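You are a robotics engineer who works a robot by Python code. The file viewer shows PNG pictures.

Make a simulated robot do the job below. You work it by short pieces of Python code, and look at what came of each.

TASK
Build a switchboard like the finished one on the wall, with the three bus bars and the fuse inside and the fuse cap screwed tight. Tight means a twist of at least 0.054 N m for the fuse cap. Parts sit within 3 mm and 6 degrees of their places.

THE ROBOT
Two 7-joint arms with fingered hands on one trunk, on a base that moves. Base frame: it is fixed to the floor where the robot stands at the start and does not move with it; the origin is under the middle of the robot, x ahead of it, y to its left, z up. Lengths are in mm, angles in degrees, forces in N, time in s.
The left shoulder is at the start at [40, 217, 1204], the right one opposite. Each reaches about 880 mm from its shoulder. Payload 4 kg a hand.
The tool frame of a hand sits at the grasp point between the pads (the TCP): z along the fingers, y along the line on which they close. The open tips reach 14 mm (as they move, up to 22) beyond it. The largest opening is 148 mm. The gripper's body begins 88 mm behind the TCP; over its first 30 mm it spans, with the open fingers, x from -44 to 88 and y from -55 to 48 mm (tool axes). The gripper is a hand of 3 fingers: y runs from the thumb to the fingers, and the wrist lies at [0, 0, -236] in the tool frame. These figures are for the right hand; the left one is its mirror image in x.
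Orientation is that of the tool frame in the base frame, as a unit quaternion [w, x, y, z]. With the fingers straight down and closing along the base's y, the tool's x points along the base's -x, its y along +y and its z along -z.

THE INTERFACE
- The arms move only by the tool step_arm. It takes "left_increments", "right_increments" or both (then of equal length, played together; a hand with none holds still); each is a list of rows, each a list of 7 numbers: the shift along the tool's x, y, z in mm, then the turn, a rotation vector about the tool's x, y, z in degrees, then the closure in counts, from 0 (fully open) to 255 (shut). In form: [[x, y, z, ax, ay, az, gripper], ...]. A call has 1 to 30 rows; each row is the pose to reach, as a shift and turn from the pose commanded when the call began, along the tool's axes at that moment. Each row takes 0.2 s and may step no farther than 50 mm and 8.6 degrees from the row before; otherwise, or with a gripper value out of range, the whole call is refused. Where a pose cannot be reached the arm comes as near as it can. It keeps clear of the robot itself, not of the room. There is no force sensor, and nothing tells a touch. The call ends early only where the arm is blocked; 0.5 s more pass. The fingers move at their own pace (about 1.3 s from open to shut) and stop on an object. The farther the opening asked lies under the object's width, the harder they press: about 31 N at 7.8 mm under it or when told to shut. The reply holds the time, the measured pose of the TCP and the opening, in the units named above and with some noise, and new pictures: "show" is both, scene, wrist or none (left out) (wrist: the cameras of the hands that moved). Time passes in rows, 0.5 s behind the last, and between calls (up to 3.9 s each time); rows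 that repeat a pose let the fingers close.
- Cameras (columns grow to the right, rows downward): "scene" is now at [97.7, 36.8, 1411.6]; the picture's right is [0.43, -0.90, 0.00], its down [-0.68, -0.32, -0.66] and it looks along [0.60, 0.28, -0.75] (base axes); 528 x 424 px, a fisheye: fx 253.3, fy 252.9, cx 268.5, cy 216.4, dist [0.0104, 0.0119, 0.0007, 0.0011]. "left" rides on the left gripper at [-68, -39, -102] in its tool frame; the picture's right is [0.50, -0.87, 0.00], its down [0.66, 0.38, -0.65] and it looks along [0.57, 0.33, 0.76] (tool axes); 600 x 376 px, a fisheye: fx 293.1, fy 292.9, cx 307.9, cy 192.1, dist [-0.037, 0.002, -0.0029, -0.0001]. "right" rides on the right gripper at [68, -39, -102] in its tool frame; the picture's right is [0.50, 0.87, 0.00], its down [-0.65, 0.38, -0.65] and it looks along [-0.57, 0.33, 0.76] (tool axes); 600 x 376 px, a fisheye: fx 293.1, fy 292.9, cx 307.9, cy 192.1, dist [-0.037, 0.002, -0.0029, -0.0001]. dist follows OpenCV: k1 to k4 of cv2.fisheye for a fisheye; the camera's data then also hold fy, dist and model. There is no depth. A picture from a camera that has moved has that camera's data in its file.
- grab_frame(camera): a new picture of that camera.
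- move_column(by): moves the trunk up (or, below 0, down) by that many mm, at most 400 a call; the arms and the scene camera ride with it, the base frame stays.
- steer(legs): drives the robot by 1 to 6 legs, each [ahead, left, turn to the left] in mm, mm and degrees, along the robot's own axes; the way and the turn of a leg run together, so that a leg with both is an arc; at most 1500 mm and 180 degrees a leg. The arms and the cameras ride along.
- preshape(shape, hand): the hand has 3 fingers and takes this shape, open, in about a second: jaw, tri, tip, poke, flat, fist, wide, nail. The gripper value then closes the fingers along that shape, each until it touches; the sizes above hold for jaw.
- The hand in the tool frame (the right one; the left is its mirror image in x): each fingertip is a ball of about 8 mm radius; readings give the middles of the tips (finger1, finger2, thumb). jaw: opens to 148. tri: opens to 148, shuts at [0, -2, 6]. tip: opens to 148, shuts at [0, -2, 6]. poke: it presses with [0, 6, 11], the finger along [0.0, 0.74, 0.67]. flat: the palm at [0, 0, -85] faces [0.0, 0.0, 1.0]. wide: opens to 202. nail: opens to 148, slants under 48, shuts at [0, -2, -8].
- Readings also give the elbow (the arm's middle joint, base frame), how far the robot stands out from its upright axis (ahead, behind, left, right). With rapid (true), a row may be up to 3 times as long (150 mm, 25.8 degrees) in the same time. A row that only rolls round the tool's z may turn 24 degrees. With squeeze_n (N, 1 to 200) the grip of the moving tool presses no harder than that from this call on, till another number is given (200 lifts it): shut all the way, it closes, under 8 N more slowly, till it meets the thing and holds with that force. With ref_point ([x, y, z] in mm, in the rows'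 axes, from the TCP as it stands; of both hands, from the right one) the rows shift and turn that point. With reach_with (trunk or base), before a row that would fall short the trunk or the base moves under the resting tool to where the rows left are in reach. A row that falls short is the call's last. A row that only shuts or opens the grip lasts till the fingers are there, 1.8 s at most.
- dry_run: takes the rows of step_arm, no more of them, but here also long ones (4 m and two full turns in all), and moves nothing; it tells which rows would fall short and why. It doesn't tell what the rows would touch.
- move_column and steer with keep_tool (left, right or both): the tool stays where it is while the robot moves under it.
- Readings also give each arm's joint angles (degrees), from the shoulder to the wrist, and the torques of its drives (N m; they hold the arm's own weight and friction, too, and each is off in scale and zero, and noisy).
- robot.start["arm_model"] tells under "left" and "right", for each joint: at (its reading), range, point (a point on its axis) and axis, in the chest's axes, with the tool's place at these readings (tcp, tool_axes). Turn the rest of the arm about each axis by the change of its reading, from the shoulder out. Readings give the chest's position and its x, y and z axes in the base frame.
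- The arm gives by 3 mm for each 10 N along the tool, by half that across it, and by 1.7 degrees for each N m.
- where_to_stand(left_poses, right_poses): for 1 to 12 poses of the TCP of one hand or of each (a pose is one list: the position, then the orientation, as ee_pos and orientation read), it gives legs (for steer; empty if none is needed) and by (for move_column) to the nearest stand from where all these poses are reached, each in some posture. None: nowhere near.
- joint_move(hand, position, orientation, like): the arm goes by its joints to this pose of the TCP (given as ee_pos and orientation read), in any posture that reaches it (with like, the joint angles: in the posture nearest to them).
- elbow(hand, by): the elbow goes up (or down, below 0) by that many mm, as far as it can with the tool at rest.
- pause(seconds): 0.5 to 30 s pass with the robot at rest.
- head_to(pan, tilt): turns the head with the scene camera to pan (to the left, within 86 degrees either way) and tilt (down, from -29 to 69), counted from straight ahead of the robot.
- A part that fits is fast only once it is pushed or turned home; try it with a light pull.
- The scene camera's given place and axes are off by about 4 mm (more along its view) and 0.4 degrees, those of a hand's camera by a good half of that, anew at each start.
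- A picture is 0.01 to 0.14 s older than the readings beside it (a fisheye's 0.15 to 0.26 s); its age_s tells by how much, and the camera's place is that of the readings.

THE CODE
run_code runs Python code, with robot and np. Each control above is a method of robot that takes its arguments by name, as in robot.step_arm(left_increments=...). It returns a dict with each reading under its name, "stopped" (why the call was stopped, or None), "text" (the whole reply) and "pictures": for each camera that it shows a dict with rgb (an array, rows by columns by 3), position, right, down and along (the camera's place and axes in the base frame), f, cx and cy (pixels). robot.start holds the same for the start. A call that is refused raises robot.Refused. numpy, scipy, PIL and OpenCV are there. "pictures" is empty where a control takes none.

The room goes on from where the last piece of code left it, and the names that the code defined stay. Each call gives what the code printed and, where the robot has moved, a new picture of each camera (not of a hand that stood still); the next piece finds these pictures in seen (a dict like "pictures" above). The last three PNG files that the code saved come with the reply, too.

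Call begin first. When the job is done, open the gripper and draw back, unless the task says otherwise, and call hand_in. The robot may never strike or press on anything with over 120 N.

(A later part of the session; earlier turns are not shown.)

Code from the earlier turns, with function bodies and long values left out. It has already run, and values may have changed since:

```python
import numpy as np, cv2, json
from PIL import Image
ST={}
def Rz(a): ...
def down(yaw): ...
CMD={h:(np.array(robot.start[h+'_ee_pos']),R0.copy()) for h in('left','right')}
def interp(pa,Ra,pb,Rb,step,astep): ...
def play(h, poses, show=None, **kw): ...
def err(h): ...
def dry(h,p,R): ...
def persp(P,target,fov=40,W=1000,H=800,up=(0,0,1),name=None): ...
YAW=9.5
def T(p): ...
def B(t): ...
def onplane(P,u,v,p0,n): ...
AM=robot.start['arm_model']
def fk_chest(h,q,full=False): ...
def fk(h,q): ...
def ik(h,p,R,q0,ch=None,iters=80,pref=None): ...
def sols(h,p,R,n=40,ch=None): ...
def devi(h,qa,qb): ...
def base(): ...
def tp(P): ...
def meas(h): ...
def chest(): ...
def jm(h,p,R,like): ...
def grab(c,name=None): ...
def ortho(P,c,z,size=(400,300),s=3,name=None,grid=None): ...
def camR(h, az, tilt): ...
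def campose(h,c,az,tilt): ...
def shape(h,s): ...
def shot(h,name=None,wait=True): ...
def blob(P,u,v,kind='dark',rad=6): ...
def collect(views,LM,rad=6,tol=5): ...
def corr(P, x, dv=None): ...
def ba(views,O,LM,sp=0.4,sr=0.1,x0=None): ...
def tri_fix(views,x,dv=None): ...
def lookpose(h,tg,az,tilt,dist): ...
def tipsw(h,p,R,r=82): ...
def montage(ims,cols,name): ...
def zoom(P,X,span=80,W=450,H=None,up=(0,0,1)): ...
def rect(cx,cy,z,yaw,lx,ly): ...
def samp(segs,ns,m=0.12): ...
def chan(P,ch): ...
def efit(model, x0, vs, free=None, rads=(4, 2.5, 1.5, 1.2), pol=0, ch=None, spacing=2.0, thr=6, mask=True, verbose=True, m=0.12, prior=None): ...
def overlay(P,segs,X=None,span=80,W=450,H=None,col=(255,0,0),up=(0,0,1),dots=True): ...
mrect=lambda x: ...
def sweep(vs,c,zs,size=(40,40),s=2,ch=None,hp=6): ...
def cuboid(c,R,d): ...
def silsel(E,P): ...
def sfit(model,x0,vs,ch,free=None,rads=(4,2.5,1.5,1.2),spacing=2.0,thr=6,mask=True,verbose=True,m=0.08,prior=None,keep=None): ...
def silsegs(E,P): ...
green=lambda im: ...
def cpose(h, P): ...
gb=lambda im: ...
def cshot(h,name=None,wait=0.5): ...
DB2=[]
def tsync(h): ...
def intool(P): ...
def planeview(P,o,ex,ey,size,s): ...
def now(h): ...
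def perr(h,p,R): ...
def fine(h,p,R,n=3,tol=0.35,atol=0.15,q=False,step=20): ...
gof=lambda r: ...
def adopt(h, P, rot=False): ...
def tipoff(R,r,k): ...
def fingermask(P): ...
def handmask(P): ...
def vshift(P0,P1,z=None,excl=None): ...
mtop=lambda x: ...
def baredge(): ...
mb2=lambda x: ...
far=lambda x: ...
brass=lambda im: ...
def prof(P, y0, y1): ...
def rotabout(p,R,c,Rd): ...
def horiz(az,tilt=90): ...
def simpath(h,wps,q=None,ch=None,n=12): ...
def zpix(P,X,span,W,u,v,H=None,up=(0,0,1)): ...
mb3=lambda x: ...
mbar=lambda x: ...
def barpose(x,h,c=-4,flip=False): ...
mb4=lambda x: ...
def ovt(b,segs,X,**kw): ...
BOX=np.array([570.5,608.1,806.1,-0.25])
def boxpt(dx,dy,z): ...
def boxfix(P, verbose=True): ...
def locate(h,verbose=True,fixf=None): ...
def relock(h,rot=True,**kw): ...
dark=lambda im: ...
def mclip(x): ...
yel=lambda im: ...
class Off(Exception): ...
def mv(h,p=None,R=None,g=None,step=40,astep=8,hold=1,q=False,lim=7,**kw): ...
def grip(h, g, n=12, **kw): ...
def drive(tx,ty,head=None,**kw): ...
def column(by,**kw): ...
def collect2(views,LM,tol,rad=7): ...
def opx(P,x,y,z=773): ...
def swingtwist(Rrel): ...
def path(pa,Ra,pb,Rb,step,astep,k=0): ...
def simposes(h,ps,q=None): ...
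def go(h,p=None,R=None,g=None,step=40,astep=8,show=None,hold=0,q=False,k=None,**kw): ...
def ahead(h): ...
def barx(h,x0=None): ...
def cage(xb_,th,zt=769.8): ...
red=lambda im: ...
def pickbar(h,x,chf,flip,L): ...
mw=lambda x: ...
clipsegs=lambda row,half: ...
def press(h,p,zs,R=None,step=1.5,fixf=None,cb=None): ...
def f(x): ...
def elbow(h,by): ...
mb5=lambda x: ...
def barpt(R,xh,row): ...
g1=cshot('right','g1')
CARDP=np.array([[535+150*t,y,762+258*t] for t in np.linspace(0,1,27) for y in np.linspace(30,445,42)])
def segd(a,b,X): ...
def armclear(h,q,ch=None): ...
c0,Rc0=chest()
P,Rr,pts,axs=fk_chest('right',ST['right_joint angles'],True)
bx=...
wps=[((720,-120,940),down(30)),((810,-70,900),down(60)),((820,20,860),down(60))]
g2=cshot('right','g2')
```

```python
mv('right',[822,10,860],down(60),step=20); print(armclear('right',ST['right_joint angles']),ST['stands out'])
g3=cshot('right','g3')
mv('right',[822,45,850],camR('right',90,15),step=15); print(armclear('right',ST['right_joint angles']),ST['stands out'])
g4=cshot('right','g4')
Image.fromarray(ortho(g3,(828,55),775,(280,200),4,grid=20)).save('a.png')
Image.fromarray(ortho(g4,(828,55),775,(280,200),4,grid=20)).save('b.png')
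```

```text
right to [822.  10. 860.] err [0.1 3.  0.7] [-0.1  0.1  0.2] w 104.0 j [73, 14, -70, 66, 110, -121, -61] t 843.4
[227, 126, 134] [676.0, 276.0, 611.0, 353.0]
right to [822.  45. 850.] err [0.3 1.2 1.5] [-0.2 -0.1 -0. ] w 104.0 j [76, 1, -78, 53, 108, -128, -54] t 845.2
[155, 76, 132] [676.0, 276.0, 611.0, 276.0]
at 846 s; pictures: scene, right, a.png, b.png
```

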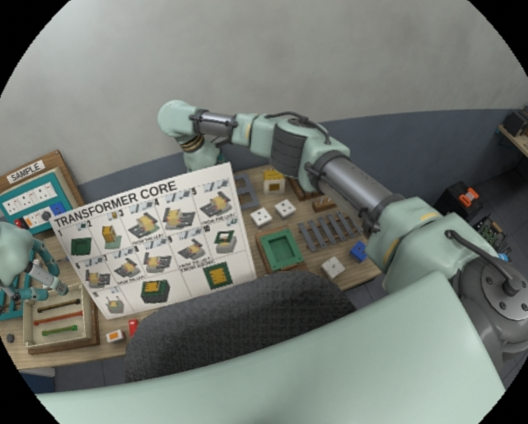

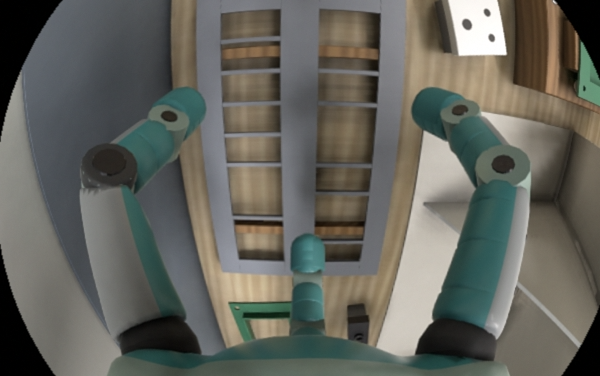

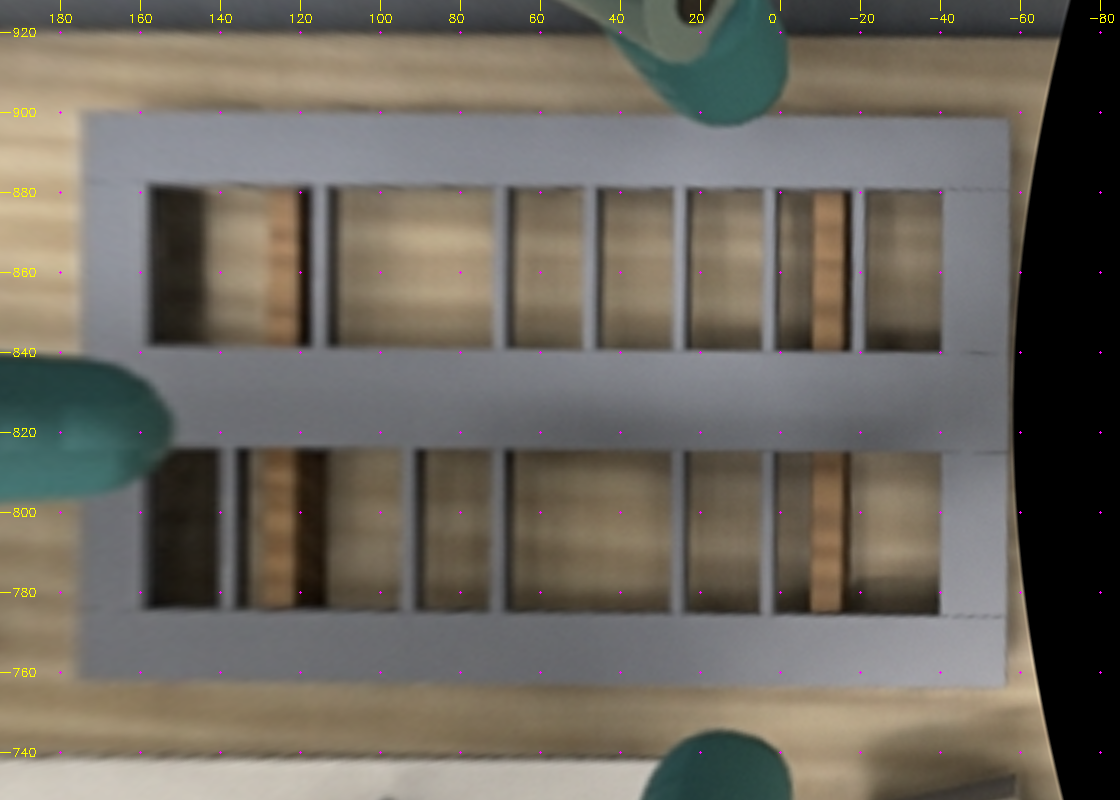

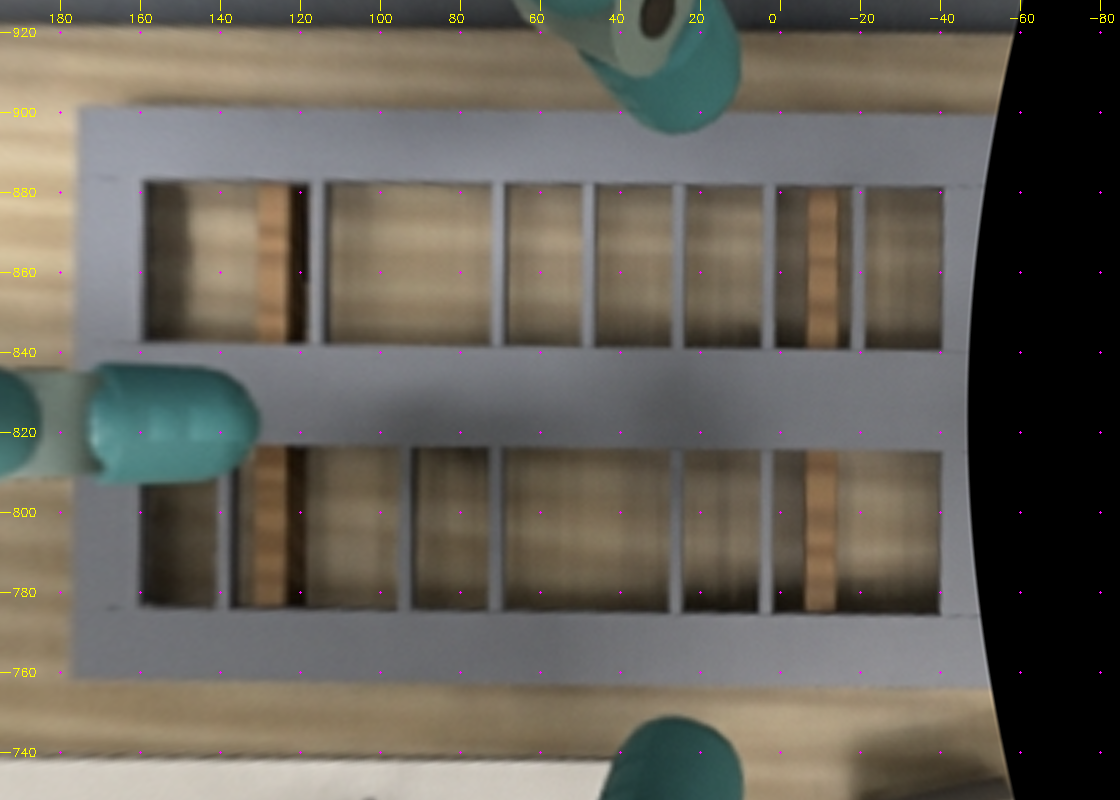

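```python
POCK={'S1':(1,3.5,2),'W1':(1,2,1),'S2':(1,0.5,2),'W2':(1,-1,1),'S3':(1,-2.5,2),'W3':(1,-4,1),'RED':(-1,4,1),'FH':(-1,3,1),'IND':(-1,2,1),'PIN':(-1,1,1),'W4':(-1,0,1),'REG':(-1,-1.5,2),'USB':(-1,-3.5,2)}
def mgrid(x,outer=True,R=None):
    cx,cy,z,yaw,LX,LY,dr,PL,pit,rib=x[:10]; R=Rz(yaw) if R is None else R; c=np.array([cx,cy,z]); S=[]
    if outer: S+=rect(0,0,0,0,LX,LY)
    for k,(r,u,n) in POCK.items(): S+=[(b,a) for a,b in rect(r*dr,u*pit,0,0,PL,n*pit-rib)]
    return [(c+R@a,c+R@b) for a,b in S]
bluish=lambda im: 128+2*(im[...,2].astype(np.float32)-im[...,0])+0.5*im.astype(np.float32).mean(-1)
x0=[828.5,59,775,180.6,142,232,33,40.8,22.5,3.2]
for P in (g2,g3,g4): xg=efit(mgrid,x0,[P],pol=1,ch=bluish,rads=(4,2.5,1.5),spacing=4,free=[0,1,2,3,4,5,6,7,9])
xg=efit(mgrid,x0,[g2,g3,g4],pol=1,ch=bluish,rads=(4,2.5,1.5),spacing=4)
Image.fromarray(overlay(g4,mgrid(xg),[828,59,775],260,1000,up=(1,0,0))).save('a.png')
montage([zoom(g2,[828,-58,772],60,500),zoom(g1,[760,-20,772],100,500),zoom(g3,[860,140,772],60,500),zoom(g2,[860,0,772],60,500)],2,'b.png')
```

```text
fit [828.02, 57.72, 774.98, 179.42, 142.84, 232.74, 32.87, 40.42, 22.5, 4.15] n [512] of 574 med 0.12
fit [828.25, 59.53, 774.34, 179.58, 143.14, 232.95, 32.94, 40.73, 22.5, 3.44] n [524] of 574 med 0.12
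fit [828.77, 59.47, 775.62, 179.47, 143.12, 233.48, 32.96, 40.73, 22.5, 3.19] n [497] of 574 med 0.1
fit [828.46, 60.65, 772.28, 179.49, 144.79, 236.38, 33.32, 41.19, 22.85, 3.57] n [511, 515, 495] of 574 med 0.23
at 846 s; pictures: a.png, b.png
```

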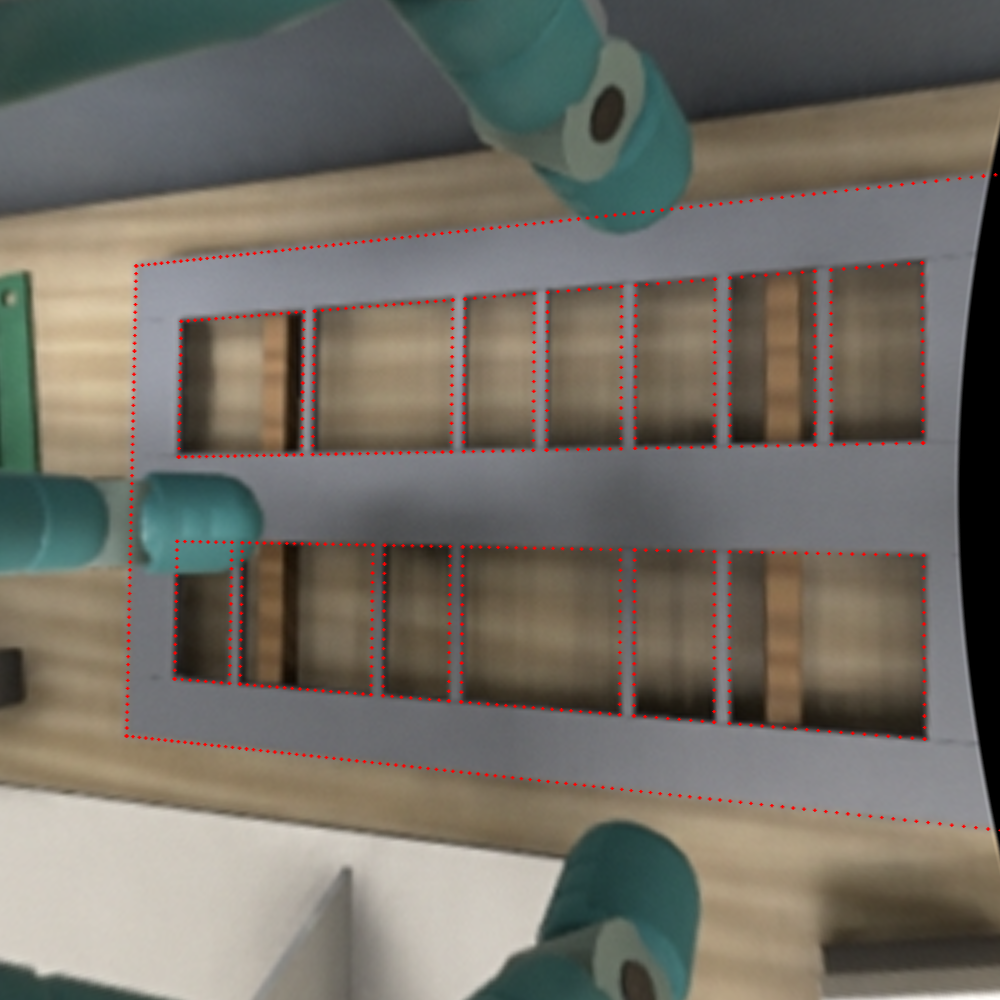

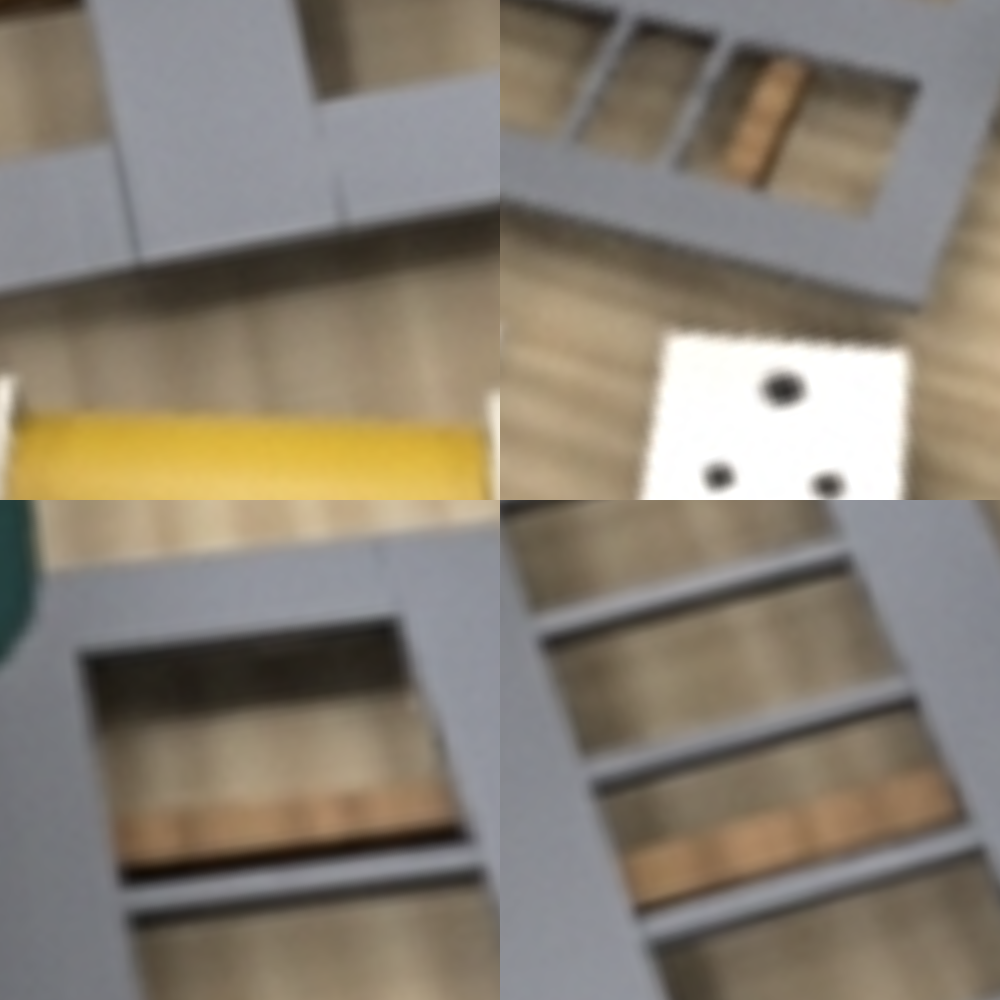

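```python
GD=[143.1,233.2,33.0,40.75,22.5,3.25]
L=[P for P in DB2 if P['hand']=='left' and abs(P['tool'][0][1]-608)<40 and 500<P['tool'][0][0]<640 and P['tool'][0][2]<830]
print(len(L)); V=[]
for P in L[::3]:
    d=boxfix(P,False); Q=dict(P); Q['position']=P['position']-d[:3]; V.append(Q)
    xi=efit(mrect,[*BOX,144,234],[Q],pol=-1,rads=(2,1.5,1.2),spacing=4,free=[0,1,4,5],verbose=False); print(P['tool'][0].round(),Q['position'].round(),d.round(1),xi.round(2))
ims=[]
for Q in (V[0],V[-1]):
    for sx,sy in((1,-1),(1,1),(-1,1),(-1,-1)):
        ims.append(ortho(Q,boxpt(sx*65,sy*110,0)[:2],806.1,(40,40),8,grid=5))
montage(ims,4,'a.png')
ch=chest()
for tgt in ([834.8,82,778],):
    q,e,el=ik('right',tgt,down(89.5),ST['right_joint angles'],ch); print(round(e),q.round(),el.round(),armclear('right',q,ch))
    for s in sols('right',tgt,down(89.5),60)[:12]: print(round(s[0]),s[1].round(),s[2].round(),armclear('right',s[1]))
```

```text
43
[530. 606. 805.] [573. 675. 910.] [-0.2 -0.7 -0.  -0. ] [570.4 608.6 806.1  -0.2 144.1 233.6]
[530. 608. 789.] [574. 678. 894.] [-0.9 -0.9 -0.6 -0.1] [570.5 609.9 806.1  -0.2 143.9 235.8]
[531. 608. 782.] [574. 678. 887.] [-0.4 -0.9 -0.3  0. ] [570.4 608.4 806.1  -0.2 144.1 232.2]
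[530. 609. 783.] [574. 678. 889.] [-0.5  0.7 -0.3 -0. ] [570.5 608.7 806.1  -0.2 144.  233. ]
[537. 608. 829.] [581. 678. 935.] [-1.2 -1.2 -0.8 -0.1] [570.5 608.9 806.1  -0.2 144.1 234.2]
[537. 608. 800.] [581. 678. 905.] [-1.4 -0.  -0.3 -0.1] [570.5 609.2 806.1  -0.2 144.  234.3]
[544. 606. 800.] [586. 675. 904.] [ 0.3 -0.3  0.3  0. ] [570.5 608.4 806.1  -0.2 144.1 232.9]
[566. 603. 793.] [610. 675. 897.] [-1.  -2.1  0.2 -0.1] [570.6 608.9 806.1  -0.2 144.  233.6]
[566. 606. 784.] [610. 676. 888.] [-1.  -0.8  0.3 -0.1] [570.7 608.8 806.1  -0.2 144.  232.8]
[566. 606. 783.] [610. 676. 888.] [-1.1 -0.1 -0.2 -0. ] [570.6 608.2 806.1  -0.2 144.1 231.9]
[565. 606. 785.] [610. 676. 888.] [-1.6 -0.9  0.7 -0.2] [570.7 609.2 806.1  -0.2 144.  233.5]
[609. 607. 794.] [567. 539. 899.] [-1.7  0.5  0.7 -0.1] [570.4 603.8 806.1  -0.2 144.  240.5]
[609. 607. 784.] [567. 539. 890.] [-1.6 -0.2 -0.3 -0.1] [570.4 603.8 806.1  -0.2 143.9 240. ]
[610. 607. 784.] [568. 538. 889.] [-1.6  0.2  0.2 -0.1] [570.4 602.2 806.1  -0.2 144.1 243.2]
[611. 608. 783.] [568. 539. 889.] [-0.6  0.4 -0.8 -0.1] [570.4 606.1 806.1  -0.2 143.9 235.5]
0 [  68.   -2.  -68.   40.   92. -106. -107.] [ 605.  -73. 1043.] [131, 42, 150]
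22 [  76.   -1.  -92.   40. -126.   93.   15.] [ 615.  -80. 1075.] [141, 54, 150]
22 [  75.   -1.  -89.   40. -130.   95.   14.] [ 614.  -80. 1071.] [140, 53, 150]
22 [  72.   -1.  -80.   40. -140.  100.   12.] [ 611.  -79. 1059.] [138, 49, 150]
22 [  71.   -1.  -78.   40. -142.  101.   11.] [ 610.  -78. 1056.] [137, 48, 150]
21 [  79.   -2. -102.   40. -114.   88.   18.] [ 619.  -78. 1090.] [145, 59, 150]
21 [  82.   -2. -112.   40.  125.  -83. -113.] [ 621.  -74. 1104.] [148, 63, 150]
19 [  85.   -4. -124.   40.  -88.   77.   20.] [ 622.  -65. 1119.] [151, 67, 150]
14 [  60.   -9.  -34.   40.   65. -119. -110.] [ 584.  -42. 1009.] [109, 22, 150]
14 [  60.   -9.  -33.   40.   65. -119. -110.] [ 584.  -42. 1008.] [108, 22, 150]
13 [  60.  -10.  -32.   40.   64. -119. -111.] [ 584.  -40. 1008.] [108, 21, 150]
13 [  59.  -10.  -30.   40.   62. -120. -111.] [ 582.  -37. 1007.] [106, 20, 150]
10 [  58.  -13.  -20.   40.   52. -122. -114.] [ 577.  -24. 1003.] [101, 11, 150]
at 846 s; pictures: a.png
```

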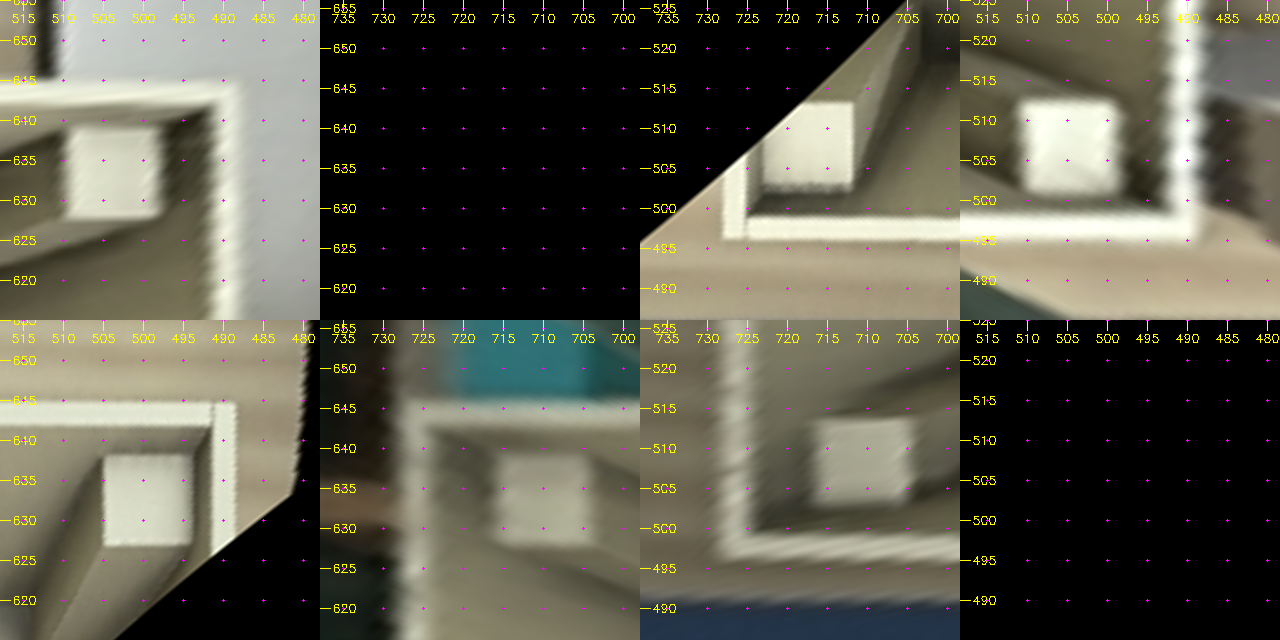

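```python
S=grab('scene'); c,Rc=chest(); P,Rr,pts,axs=fk_chest('right',ST['right_joint angles'],True); W=c+pts@Rc.T
el,wr=W[3],W[5]; d=(el-wr)/np.linalg.norm(el-wr); print(el,wr,np.linalg.norm(el-wr))
segs=[(el,wr)]
for s in (0,50,100,150,200,250):
    X=wr+d*s; n=np.cross(d,X-S['position']); n/=np.linalg.norm(n); segs.append((X-n*50,X+n*50))
segs+=[(np.array([685,30,1020.]),np.array([685,100,1020.])),(np.array([685,30,1020.]),np.array([655,30,968.]))]
Image.fromarray(overlay(S,segs,wr+d*130,450,1000)).save('a.png')
tgt=np.array([834.8,82,778]); res=[]
for by in (60,100,140,180,220,260,300):
    for cz in (1100,1160,1220,1260,1300):
        ch=(np.array([227+2,by,cz]),Rc); row=[]
        for q0 in ([68,5,-68,50,92,-106,-107],[78,5,-100,50,112,-90,-110]):
            q,e,el2=ik('right',tgt,down(89.5),q0,ch)
            if e<1: row.append((armclear('right',q,ch)[1],q[:4].round().tolist()))
        if row: print(by,cz,row)
```

```text
[ 618.9  -91.1 1085.2] [ 816.4  106.3 1079.5] 279.34885474480086
60 1100 [(51, [74.0, -6.0, -68.0, 41.0]), (59, [84.0, -5.0, -97.0, 41.0])]
60 1160 [(41, [70.0, -9.0, -69.0, 32.0]), (53, [78.0, -8.0, -98.0, 32.0])]
100 1100 [(55, [73.0, 1.0, -67.0, 50.0]), (64, [84.0, 2.0, -98.0, 50.0])]
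100 1160 [(45, [69.0, -1.0, -68.0, 43.0]), (60, [78.0, -0.0, -98.0, 43.0])]
100 1220 [(41, [65.0, -7.0, -69.0, 29.0]), (54, [72.0, -6.0, -98.0, 29.0])]
140 1100 [(55, [72.0, 7.0, -67.0, 56.0]), (64, [85.0, 8.0, -98.0, 56.0])]
140 1160 [(45, [67.0, 5.0, -68.0, 50.0]), (62, [79.0, 6.0, -99.0, 50.0])]
140 1220 [(39, [64.0, 1.0, -68.0, 39.0]), (59, [73.0, 2.0, -98.0, 39.0])]
140 1260 [(46, [62.0, -4.0, -68.0, 25.0]), (57, [68.0, -4.0, -97.0, 25.0])]
180 1100 [(52, [71.0, 12.0, -66.0, 60.0]), (61, [85.0, 14.0, -98.0, 60.0])]
180 1160 [(41, [67.0, 10.0, -67.0, 54.0]), (61, [79.0, 12.0, -99.0, 55.0])]
180 1220 [(36, [63.0, 7.0, -68.0, 45.0]), (60, [73.0, 8.0, -98.0, 45.0])]
180 1260 [(41, [61.0, 3.0, -68.0, 35.0]), (59, [69.0, 4.0, -97.0, 35.0])]
220 1100 [(47, [70.0, 17.0, -66.0, 63.0]), (56, [85.0, 19.0, -98.0, 63.0])]
220 1160 [(36, [66.0, 15.0, -66.0, 58.0]), (57, [79.0, 17.0, -99.0, 58.0])]
220 1220 [(31, [62.0, 12.0, -67.0, 49.0]), (58, [73.0, 14.0, -98.0, 49.0])]
220 1260 [(38, [60.0, 9.0, -67.0, 40.0]), (60, [69.0, 10.0, -97.0, 40.0])]
220 1300 [(55, [59.0, 2.0, -66.0, 22.0]), (63, [64.0, 3.0, -95.0, 22.0])]
260 1100 [(40, [70.0, 22.0, -65.0, 65.0]), (49, [85.0, 24.0, -98.0, 65.0])]
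260 1160 [(28, [65.0, 20.0, -65.0, 60.0]), (52, [79.0, 22.0, -98.0, 60.0])]
260 1220 [(26, [61.0, 17.0, -66.0, 51.0]), (56, [73.0, 18.0, -98.0, 51.0])]
260 1260 [(35, [59.0, 13.0, -66.0, 42.0]), (60, [69.0, 15.0, -97.0, 42.0])]
260 1300 [(52, [58.0, 8.0, -66.0, 28.0]), (64, [64.0, 9.0, -95.0, 28.0])]
300 1100 [(30, [70.0, 26.0, -64.0, 65.0]), (41, [85.0, 28.0, -98.0, 65.0])]
300 1160 [(18, [65.0, 24.0, -64.0, 60.0]), (46, [79.0, 26.0, -98.0, 60.0])]
300 1220 [(21, [61.0, 21.0, -65.0, 52.0]), (53, [73.0, 22.0, -97.0, 52.0])]
300 1260 [(35, [59.0, 17.0, -65.0, 43.0]), (59, [69.0, 19.0, -96.0, 43.0])]
300 1300 [(51, [58.0, 12.0, -65.0, 29.0]), (64, [64.0, 13.0, -95.0, 29.0])]
at 846 s; pictures: a.png
```

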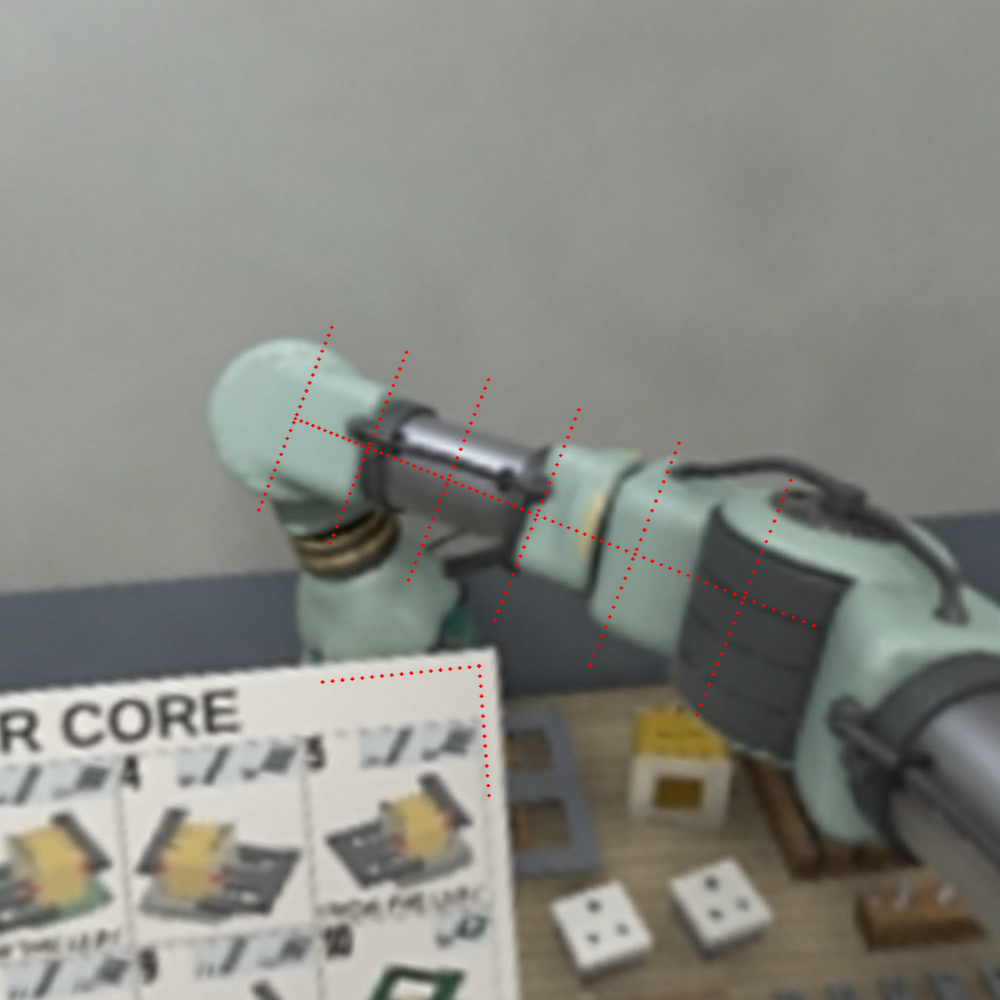

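```python
mv('right',[815,-20,880],down(60),step=20); mv('right',[760,-110,930],step=25)
mv('left',[480,520,1000],camR('left',-120,0),step=30)
t1=cshot('left','t1'); Image.fromarray(t1['rgb']).resize((1200,752),Image.BICUBIC).save('a.png')
print(base(),t1['position'])
```

```text
right to [815. -20. 880.] err [-0.2  1.3 -0.5] [-0.1 -0.1  0.1] w 104.0 j [74, 19, -70, 72, 114, -123, -58] t 847.3
right to [ 760. -110.  930.] err [0.1 0.8 1. ] [-0.1 -0.1  0.1] w 104.0 j [78, 37, -71, 93, 126, -128, -50] t 848.9
left to [ 480.  520. 1000.] err [-0.4 -1.2 -0.7] [ 0.1 -0.   0.2] w 30.6 j [76, 95, -60, 137, 146, -125, -94] t 853.3
(np.float64(223.72966090012696), np.float64(98.52516852822022), 9.9) [ 522.1  588.  1104.5]
at 854 s; pictures: scene, right, left, a.png
```

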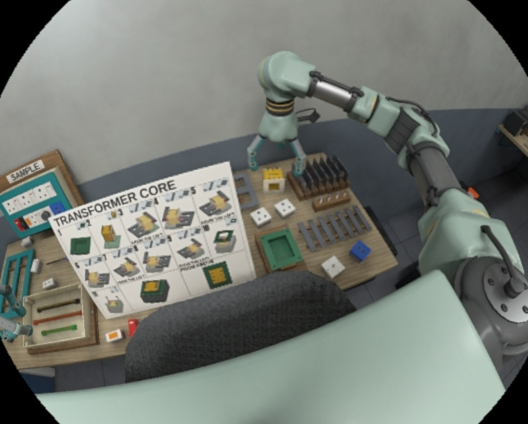

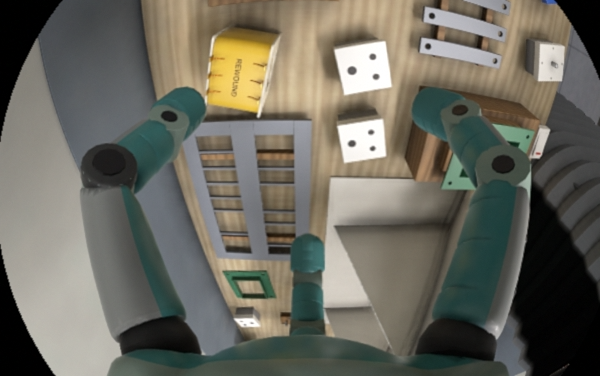

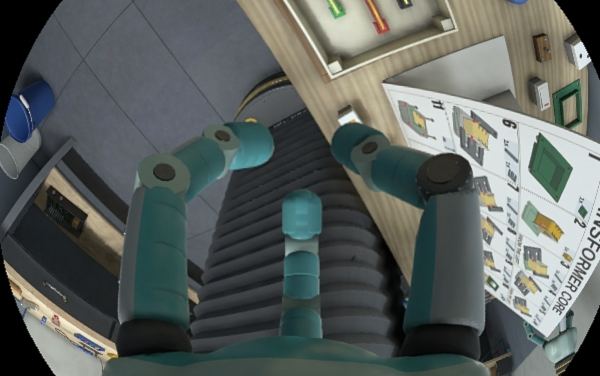

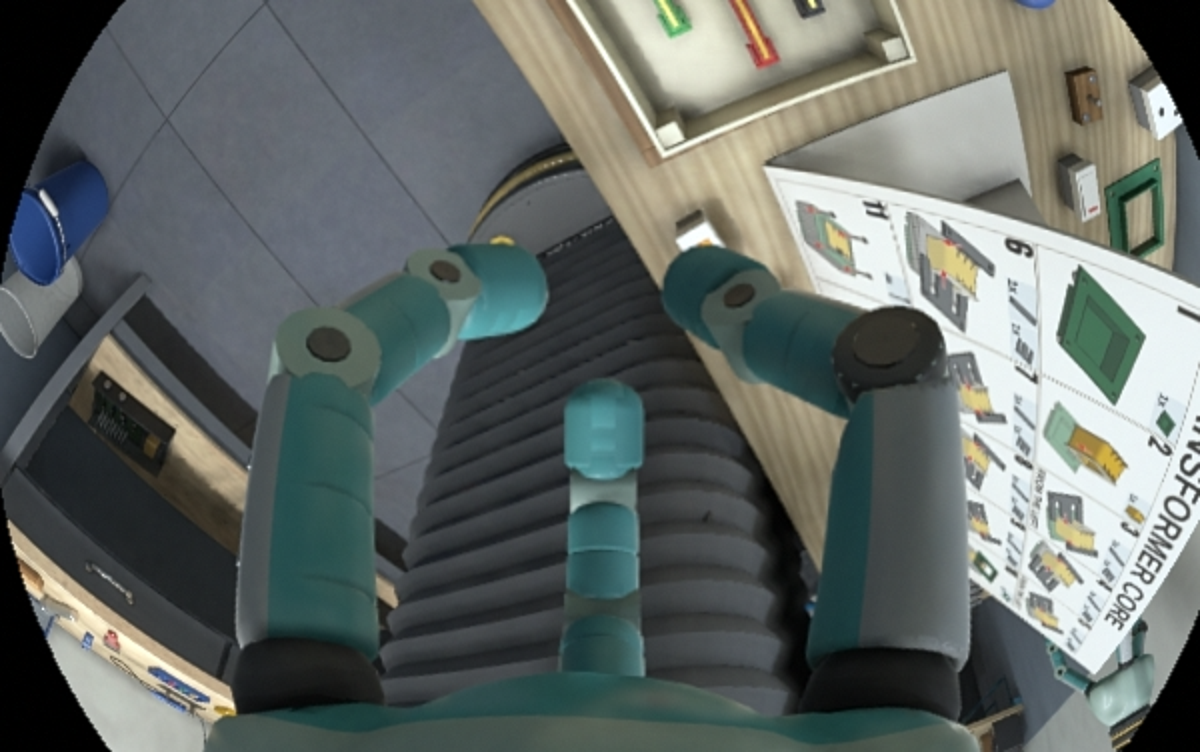

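```python
mv('left',[440,450,1000],camR('left',-125,-10),g=0,step=30)
t2=cshot('left','t2')
print(simpath('left',[((300,520,950),camR('left',-95,-10))]))
mv('left',[300,520,950],camR('left',-95,-10),step=30)
t3=cshot('left','t3')
montage([t2['rgb'],t3['rgb']],1,'a.png')
bx,by,_=base()
montage([ortho(P,(bx,by),760,(600,600),1.2,grid=50) for P in (t2,t3)],2,'b.png'); print(t2['position'],t3['position'])
```

```text
left to [ 440.  450. 1000.] err [ 1.1 -0.8 -0.5] [ 0.1 -0.2  0. ] w 146.7 j [76, 93, -58, 144, 154, -119, -91] t 855.1
[(43, [83, 134, -84, 142, 136, -103, -111], [25.0, 594.0, 1196.0])]
left to [300. 520. 950.] err [133.9 -66.3  47.3] [ -0.1   0.4 -28.4] w 147.8 j [75, 95, -59, 144, 154, -118, -92] t 856.1
Traceback (most recent call last):
  File "code131", line 4, in <module>
    mv('left',[300,520,950],camR('left',-95,-10),step=30)
    ~~^^^^^^^^^^^^^^^^^^^^^^^^^^^^^^^^^^^^^^^^^^^^^^^^^^^
  File "code81", line 8, in mv
    if np.linalg.norm(e)>lim or np.linalg.norm(a)>1.8: raise Off('off course %s %s'%(e,a))
                                                       ^^^^^^^^^^^^^^^^^^^^^^^^^^^^^^^^^^^
Off: off course [133.9 -66.3  47.3] [ -0.1   0.4 -28.4]
at 856 s; pictures: scene, left
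```

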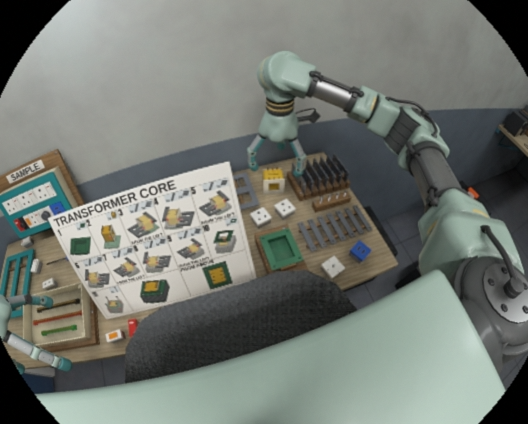

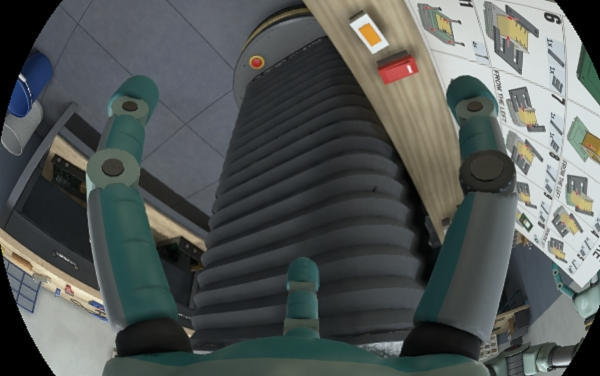

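```python
tsync('left'); bx,by,_=base()
t3=cshot('left','t3'); S=grab('scene')
montage([ortho(P,(bx,by),z,(600,600),1.0,grid=50) for P in (t1,t2) for z in (760,300)],2,'b.png'); print(t1['position'],t2['position'],S['position'])
Image.fromarray(ortho(S,(bx+100,by),950,(500,400),2,grid=50)).save('a.png')
```

```text
[ 522.1  588.  1104.5] [ 499.2  528.5 1088.7] [ 315.    73.7 1363.5]
at 857 s; pictures: scene, b.png, a.png
```

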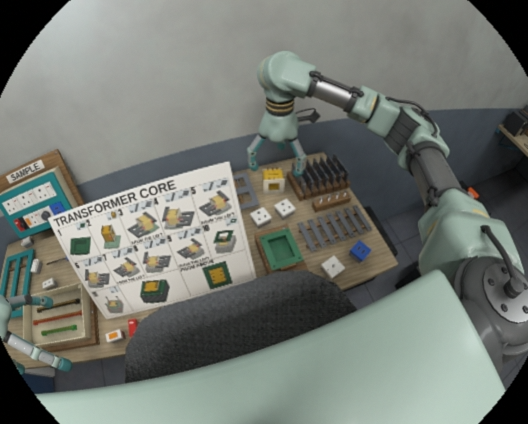

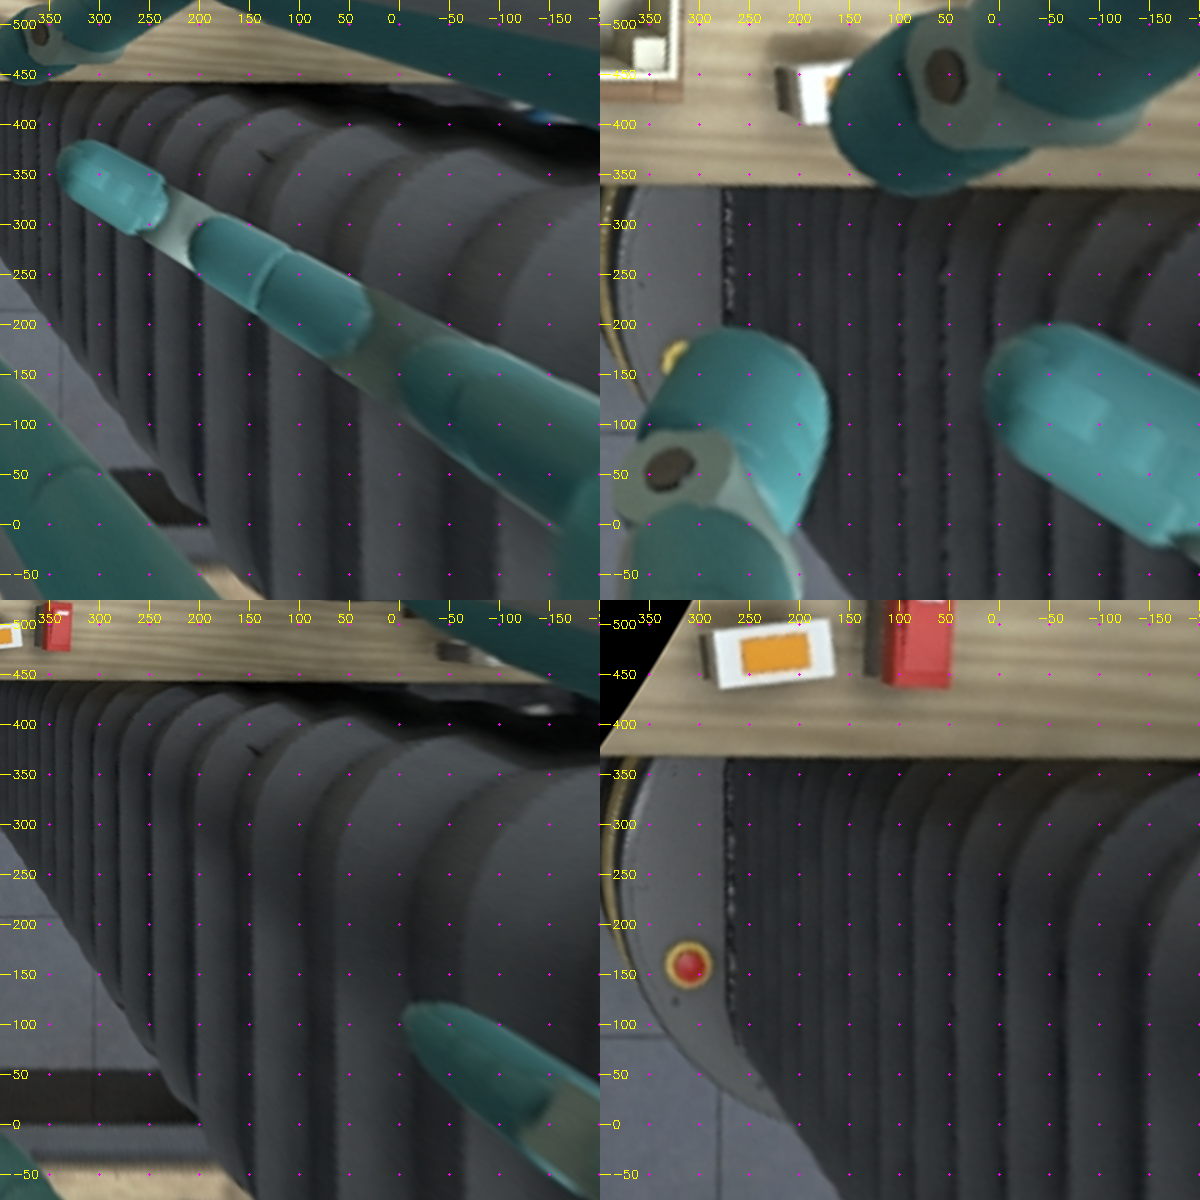

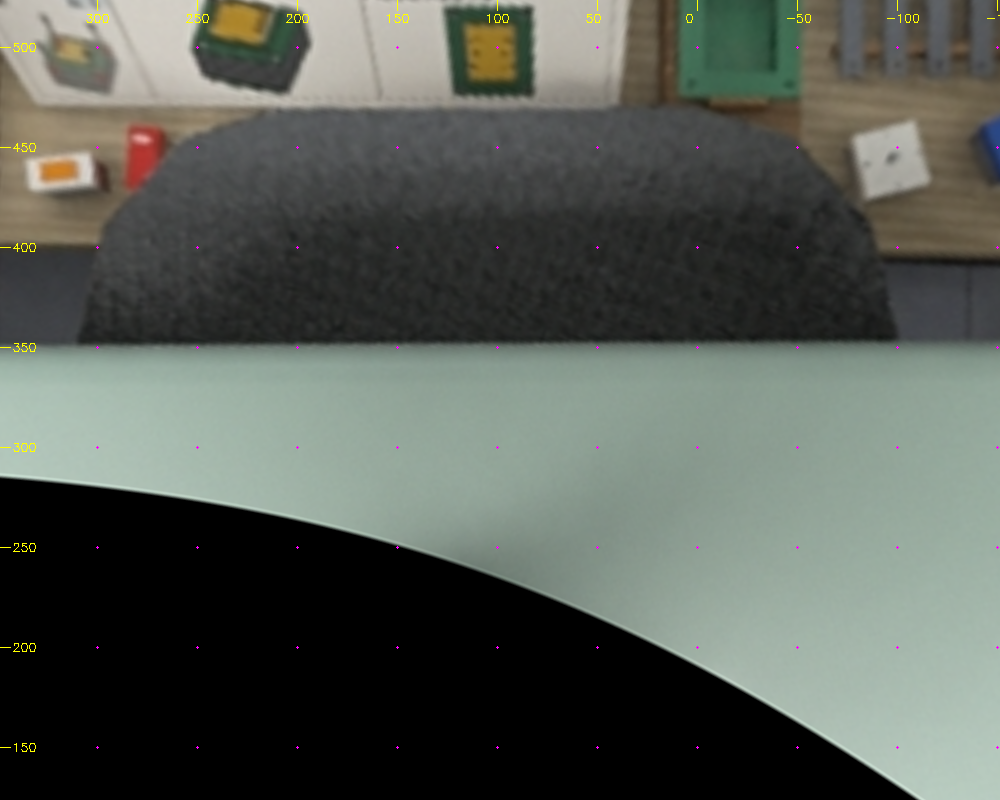

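```python
CARDP=np.array([[535+153*t,y,762+264*t] for t in np.linspace(0,1,27) for y in np.linspace(22,450,44)])
c,Rc=chest(); hd=base()[2]-YAW
def chestat(bx,by,head,cz): return (np.array([bx+2*np.cos(np.radians(head)),by+2*np.sin(np.radians(head)),cz]),Rz(head-hd)@Rc)
for head,bx in ((45,180),(60,190)):
  for by in (0,-60,-120):
    for cz in (1160,1240):
        ch=chestat(bx,by,head,cz)
        q,e,el2=ik('right',tgt,down(89.5),[55,25,-60,70,92,-106,-70],ch)
        print(head,by,cz,round(e),q.round(),el2.round(),armclear('right',q,ch))
S=grab('scene'); Image.fromarray(zoom(S,[450,-300,400],700,700)).save('a.png')
```

```text
45 0 1160 0 [  53.   49.  -54.   78.  102. -111.  -77.] [ 698. -162. 1021.] [182, 99, 147]
45 0 1240 0 [ 47.  45. -54.  69.  92. -99. -87.] [ 682. -146. 1064.] [173, 89, 147]
45 -60 1160 0 [  58.   40.  -56.   69.  100. -112.  -77.] [ 697. -161. 1018.] [184, 99, 147]
45 -60 1240 0 [  52.   36.  -55.   59.   90. -100.  -88.] [ 678. -144. 1063.] [170, 87, 147]
45 -120 1160 0 [  62.   31.  -57.   56.   97. -111.  -80.] [ 688. -155. 1023.] [177, 93, 147]
45 -120 1240 0 [ 58.  25. -56.  43.  86. -97. -93.] [ 665. -132. 1073.] [163, 80, 147]
60 0 1160 0 [ 36.  74. -49.  94. 105. -95. -75.] [ 741. -174. 1073.] [188, 117, 147]
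60 0 1240 0 [ 29.  67. -49.  85.  96. -85. -82.] [ 730. -159. 1109.] [198, 114, 147]
60 -60 1160 0 [  44.   65.  -51.   87.  104. -103.  -71.] [ 743. -180. 1045.] [199, 119, 147]
60 -60 1240 0 [ 37.  59. -50.  79.  95. -92. -79.] [ 729. -166. 1086.] [200, 113, 147]
60 -120 1160 0 [  50.   55.  -53.   78.  103. -108.  -69.] [ 740. -180. 1030.] [206, 118, 147]
60 -120 1240 0 [ 44.  50. -52.  69.  93. -97. -79.] [ 722. -167. 1072.] [197, 110, 147]
at 857 s; pictures: a.png
```

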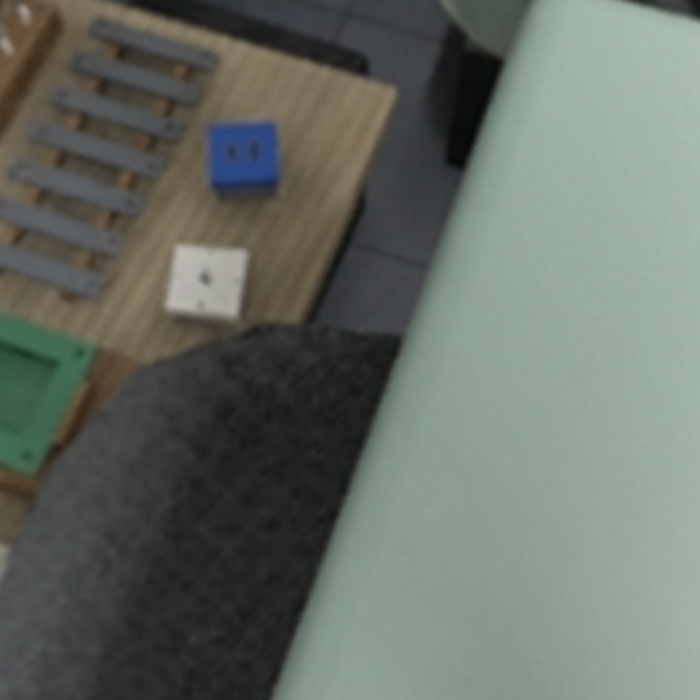

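```python
print(simpath('right',[((660,-230,1000),down(50)),((560,-340,1070),down(40))]))
print(simpath('left',[((520,450,1080),down(-200))]))
mv('left',[520,450,1080],down(-200),g=200)
mv('right',[660,-230,1000],down(50),g=gof(32)); mv('right',[560,-340,1070],down(40))
drive(120,0); drive(178,0,head=45); print(CMD['right'][0],CMD['left'][0],ST['stands out'])
```

```text
[(0, [88, 60, -74, 111, 142, -131, -41], [469.0, -422.0, 1166.0]), (1, [112, 81, -86, 116, 162, -144, -34], [341.0, -476.0, 1199.0])]
[(9, [131, 75, -104, 131, 162, -129, -6], [351.0, 660.0, 1240.0])]
left to [ 520.  450. 1080.] err [-1.2  0.3  1.4] [-0.4 -0.3  0.2] w 31.4 j [131, 76, -100, 132, 165, -132, -4] t 859.2
right to [ 660. -230. 1000.] err [-0.4  0.6  1.7] [ 0.  -0.1  0.1] w 48.1 j [90, 61, -75, 112, 143, -131, -41] t 861.0
right to [ 560. -340. 1070.] err [-0.6  2.5 -1.2] [ 0.1 -0.1  0.1] w 48.7 j [107, 82, -80, 117, 165, -147, -32] t 863.6
base [119.7   0.5   9.8] None t 865.7
base [178.   -2.7  53.7] None t 869.5
[ 722.5  -78.5 1070.3] [ 143.9  457.1 1082.8] [388.0, 276.0, 633.0, 642.0]
at 869 s; pictures: scene, right, left
```

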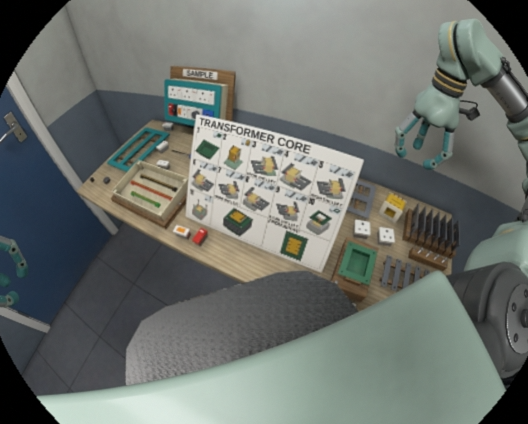

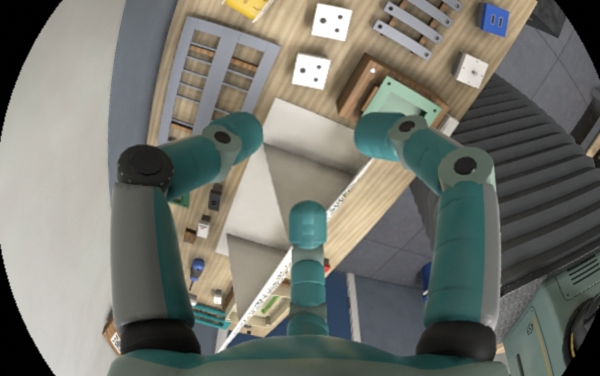

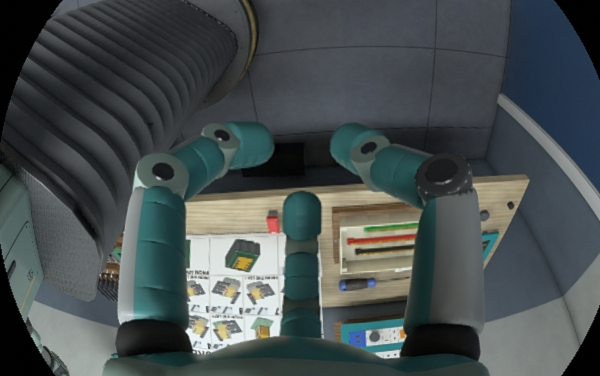

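```python
XG=np.array([828.5,59.4,774.6,179.5])
def gridfit(P,x0,verbose=True,rads=(5,3,2,1.5),outer=True):
    return efit(lambda x:mgrid(x,outer),[*x0[:4],*GD],[P],pol=1,ch=bluish,rads=rads,spacing=4,free=[0,1,2,3],verbose=verbose)[:4]
gfix=lambda P,v=False: gridfit(P,XG,v)-XG
Rg=down(XG[3]-90); gp=np.r_[XG[:2],0]+Rz(XG[3])@np.array([0,-23.3,0])-Rg@np.array([0,-6.3,0]); print(gp)
wps=[((825,-60,960),Rg),((830,20,880),Rg),((gp[0],gp[1],840),Rg),((gp[0],gp[1],777),Rg)]
for o in simpath('right',wps): print(o,armclear('right',o[1]))
for p,R in wps[:3]: mv('right',p,R,step=25); print(armclear('right',ST['right_joint angles']),T(ST['right_elbow']))
Q=relock('right',fixf=gfix); print(Q['tips'])
Image.fromarray(overlay(Q,mgrid([*XG,*GD]),[828,59,775],280,900,up=(1,0,0))).save('a.png')
```

```text
[822.4  82.8   0. ]
(0, [83, 76, -75, 98, 131, -122, -72], [685.0, -298.0, 1156.0]) [317, 232, 161]
(0, [74, 64, -76, 91, 118, -109, -74], [708.0, -231.0, 1120.0]) [259, 156, 141]
(0, [71, 55, -77, 85, 113, -105, -73], [716.0, -175.0, 1095.0]) [209, 115, 134]
(0, [64, 52, -76, 80, 105, -97, -78], [709.0, -167.0, 1063.0]) [191, 97, 135]
right to [825. -60. 960.] err [0.9 0.8 0.2] [-0.3 -0.1 -0.1] w 48.7 j [82, 77, -74, 98, 131, -122, -72] t 871.6
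[318, 234, 163] [ 681.5 -300.2 1158.6]
right to [830.  20. 880.] err [ 0.7 -0.3  0.6] [-0.3 -0.1 -0.1] w 48.7 j [73, 65, -75, 92, 118, -110, -73] t 873.2
[263, 158, 141] [ 706.9 -232.6 1117.6]
right to [822.4  82.8 840. ] err [ 1.1  1.7 -0.8] [-0.3 -0.1 -0.2] w 48.7 j [71, 55, -75, 86, 113, -107, -72] t 874.3
[210, 116, 133] [ 714.9 -176.7 1095.6]
locate: true-cmd [0.2 1.1 0.3] [-0.2 -0.2 -0.1] frame [ 0.9  0.5 -1.1 -0.1]
[[ 26.9  16.4   5.8]
 [-27.9  16.    5.9]
 [ -0.3 -31.9   5.7]]
at 875 s; pictures: scene, right, a.png
```

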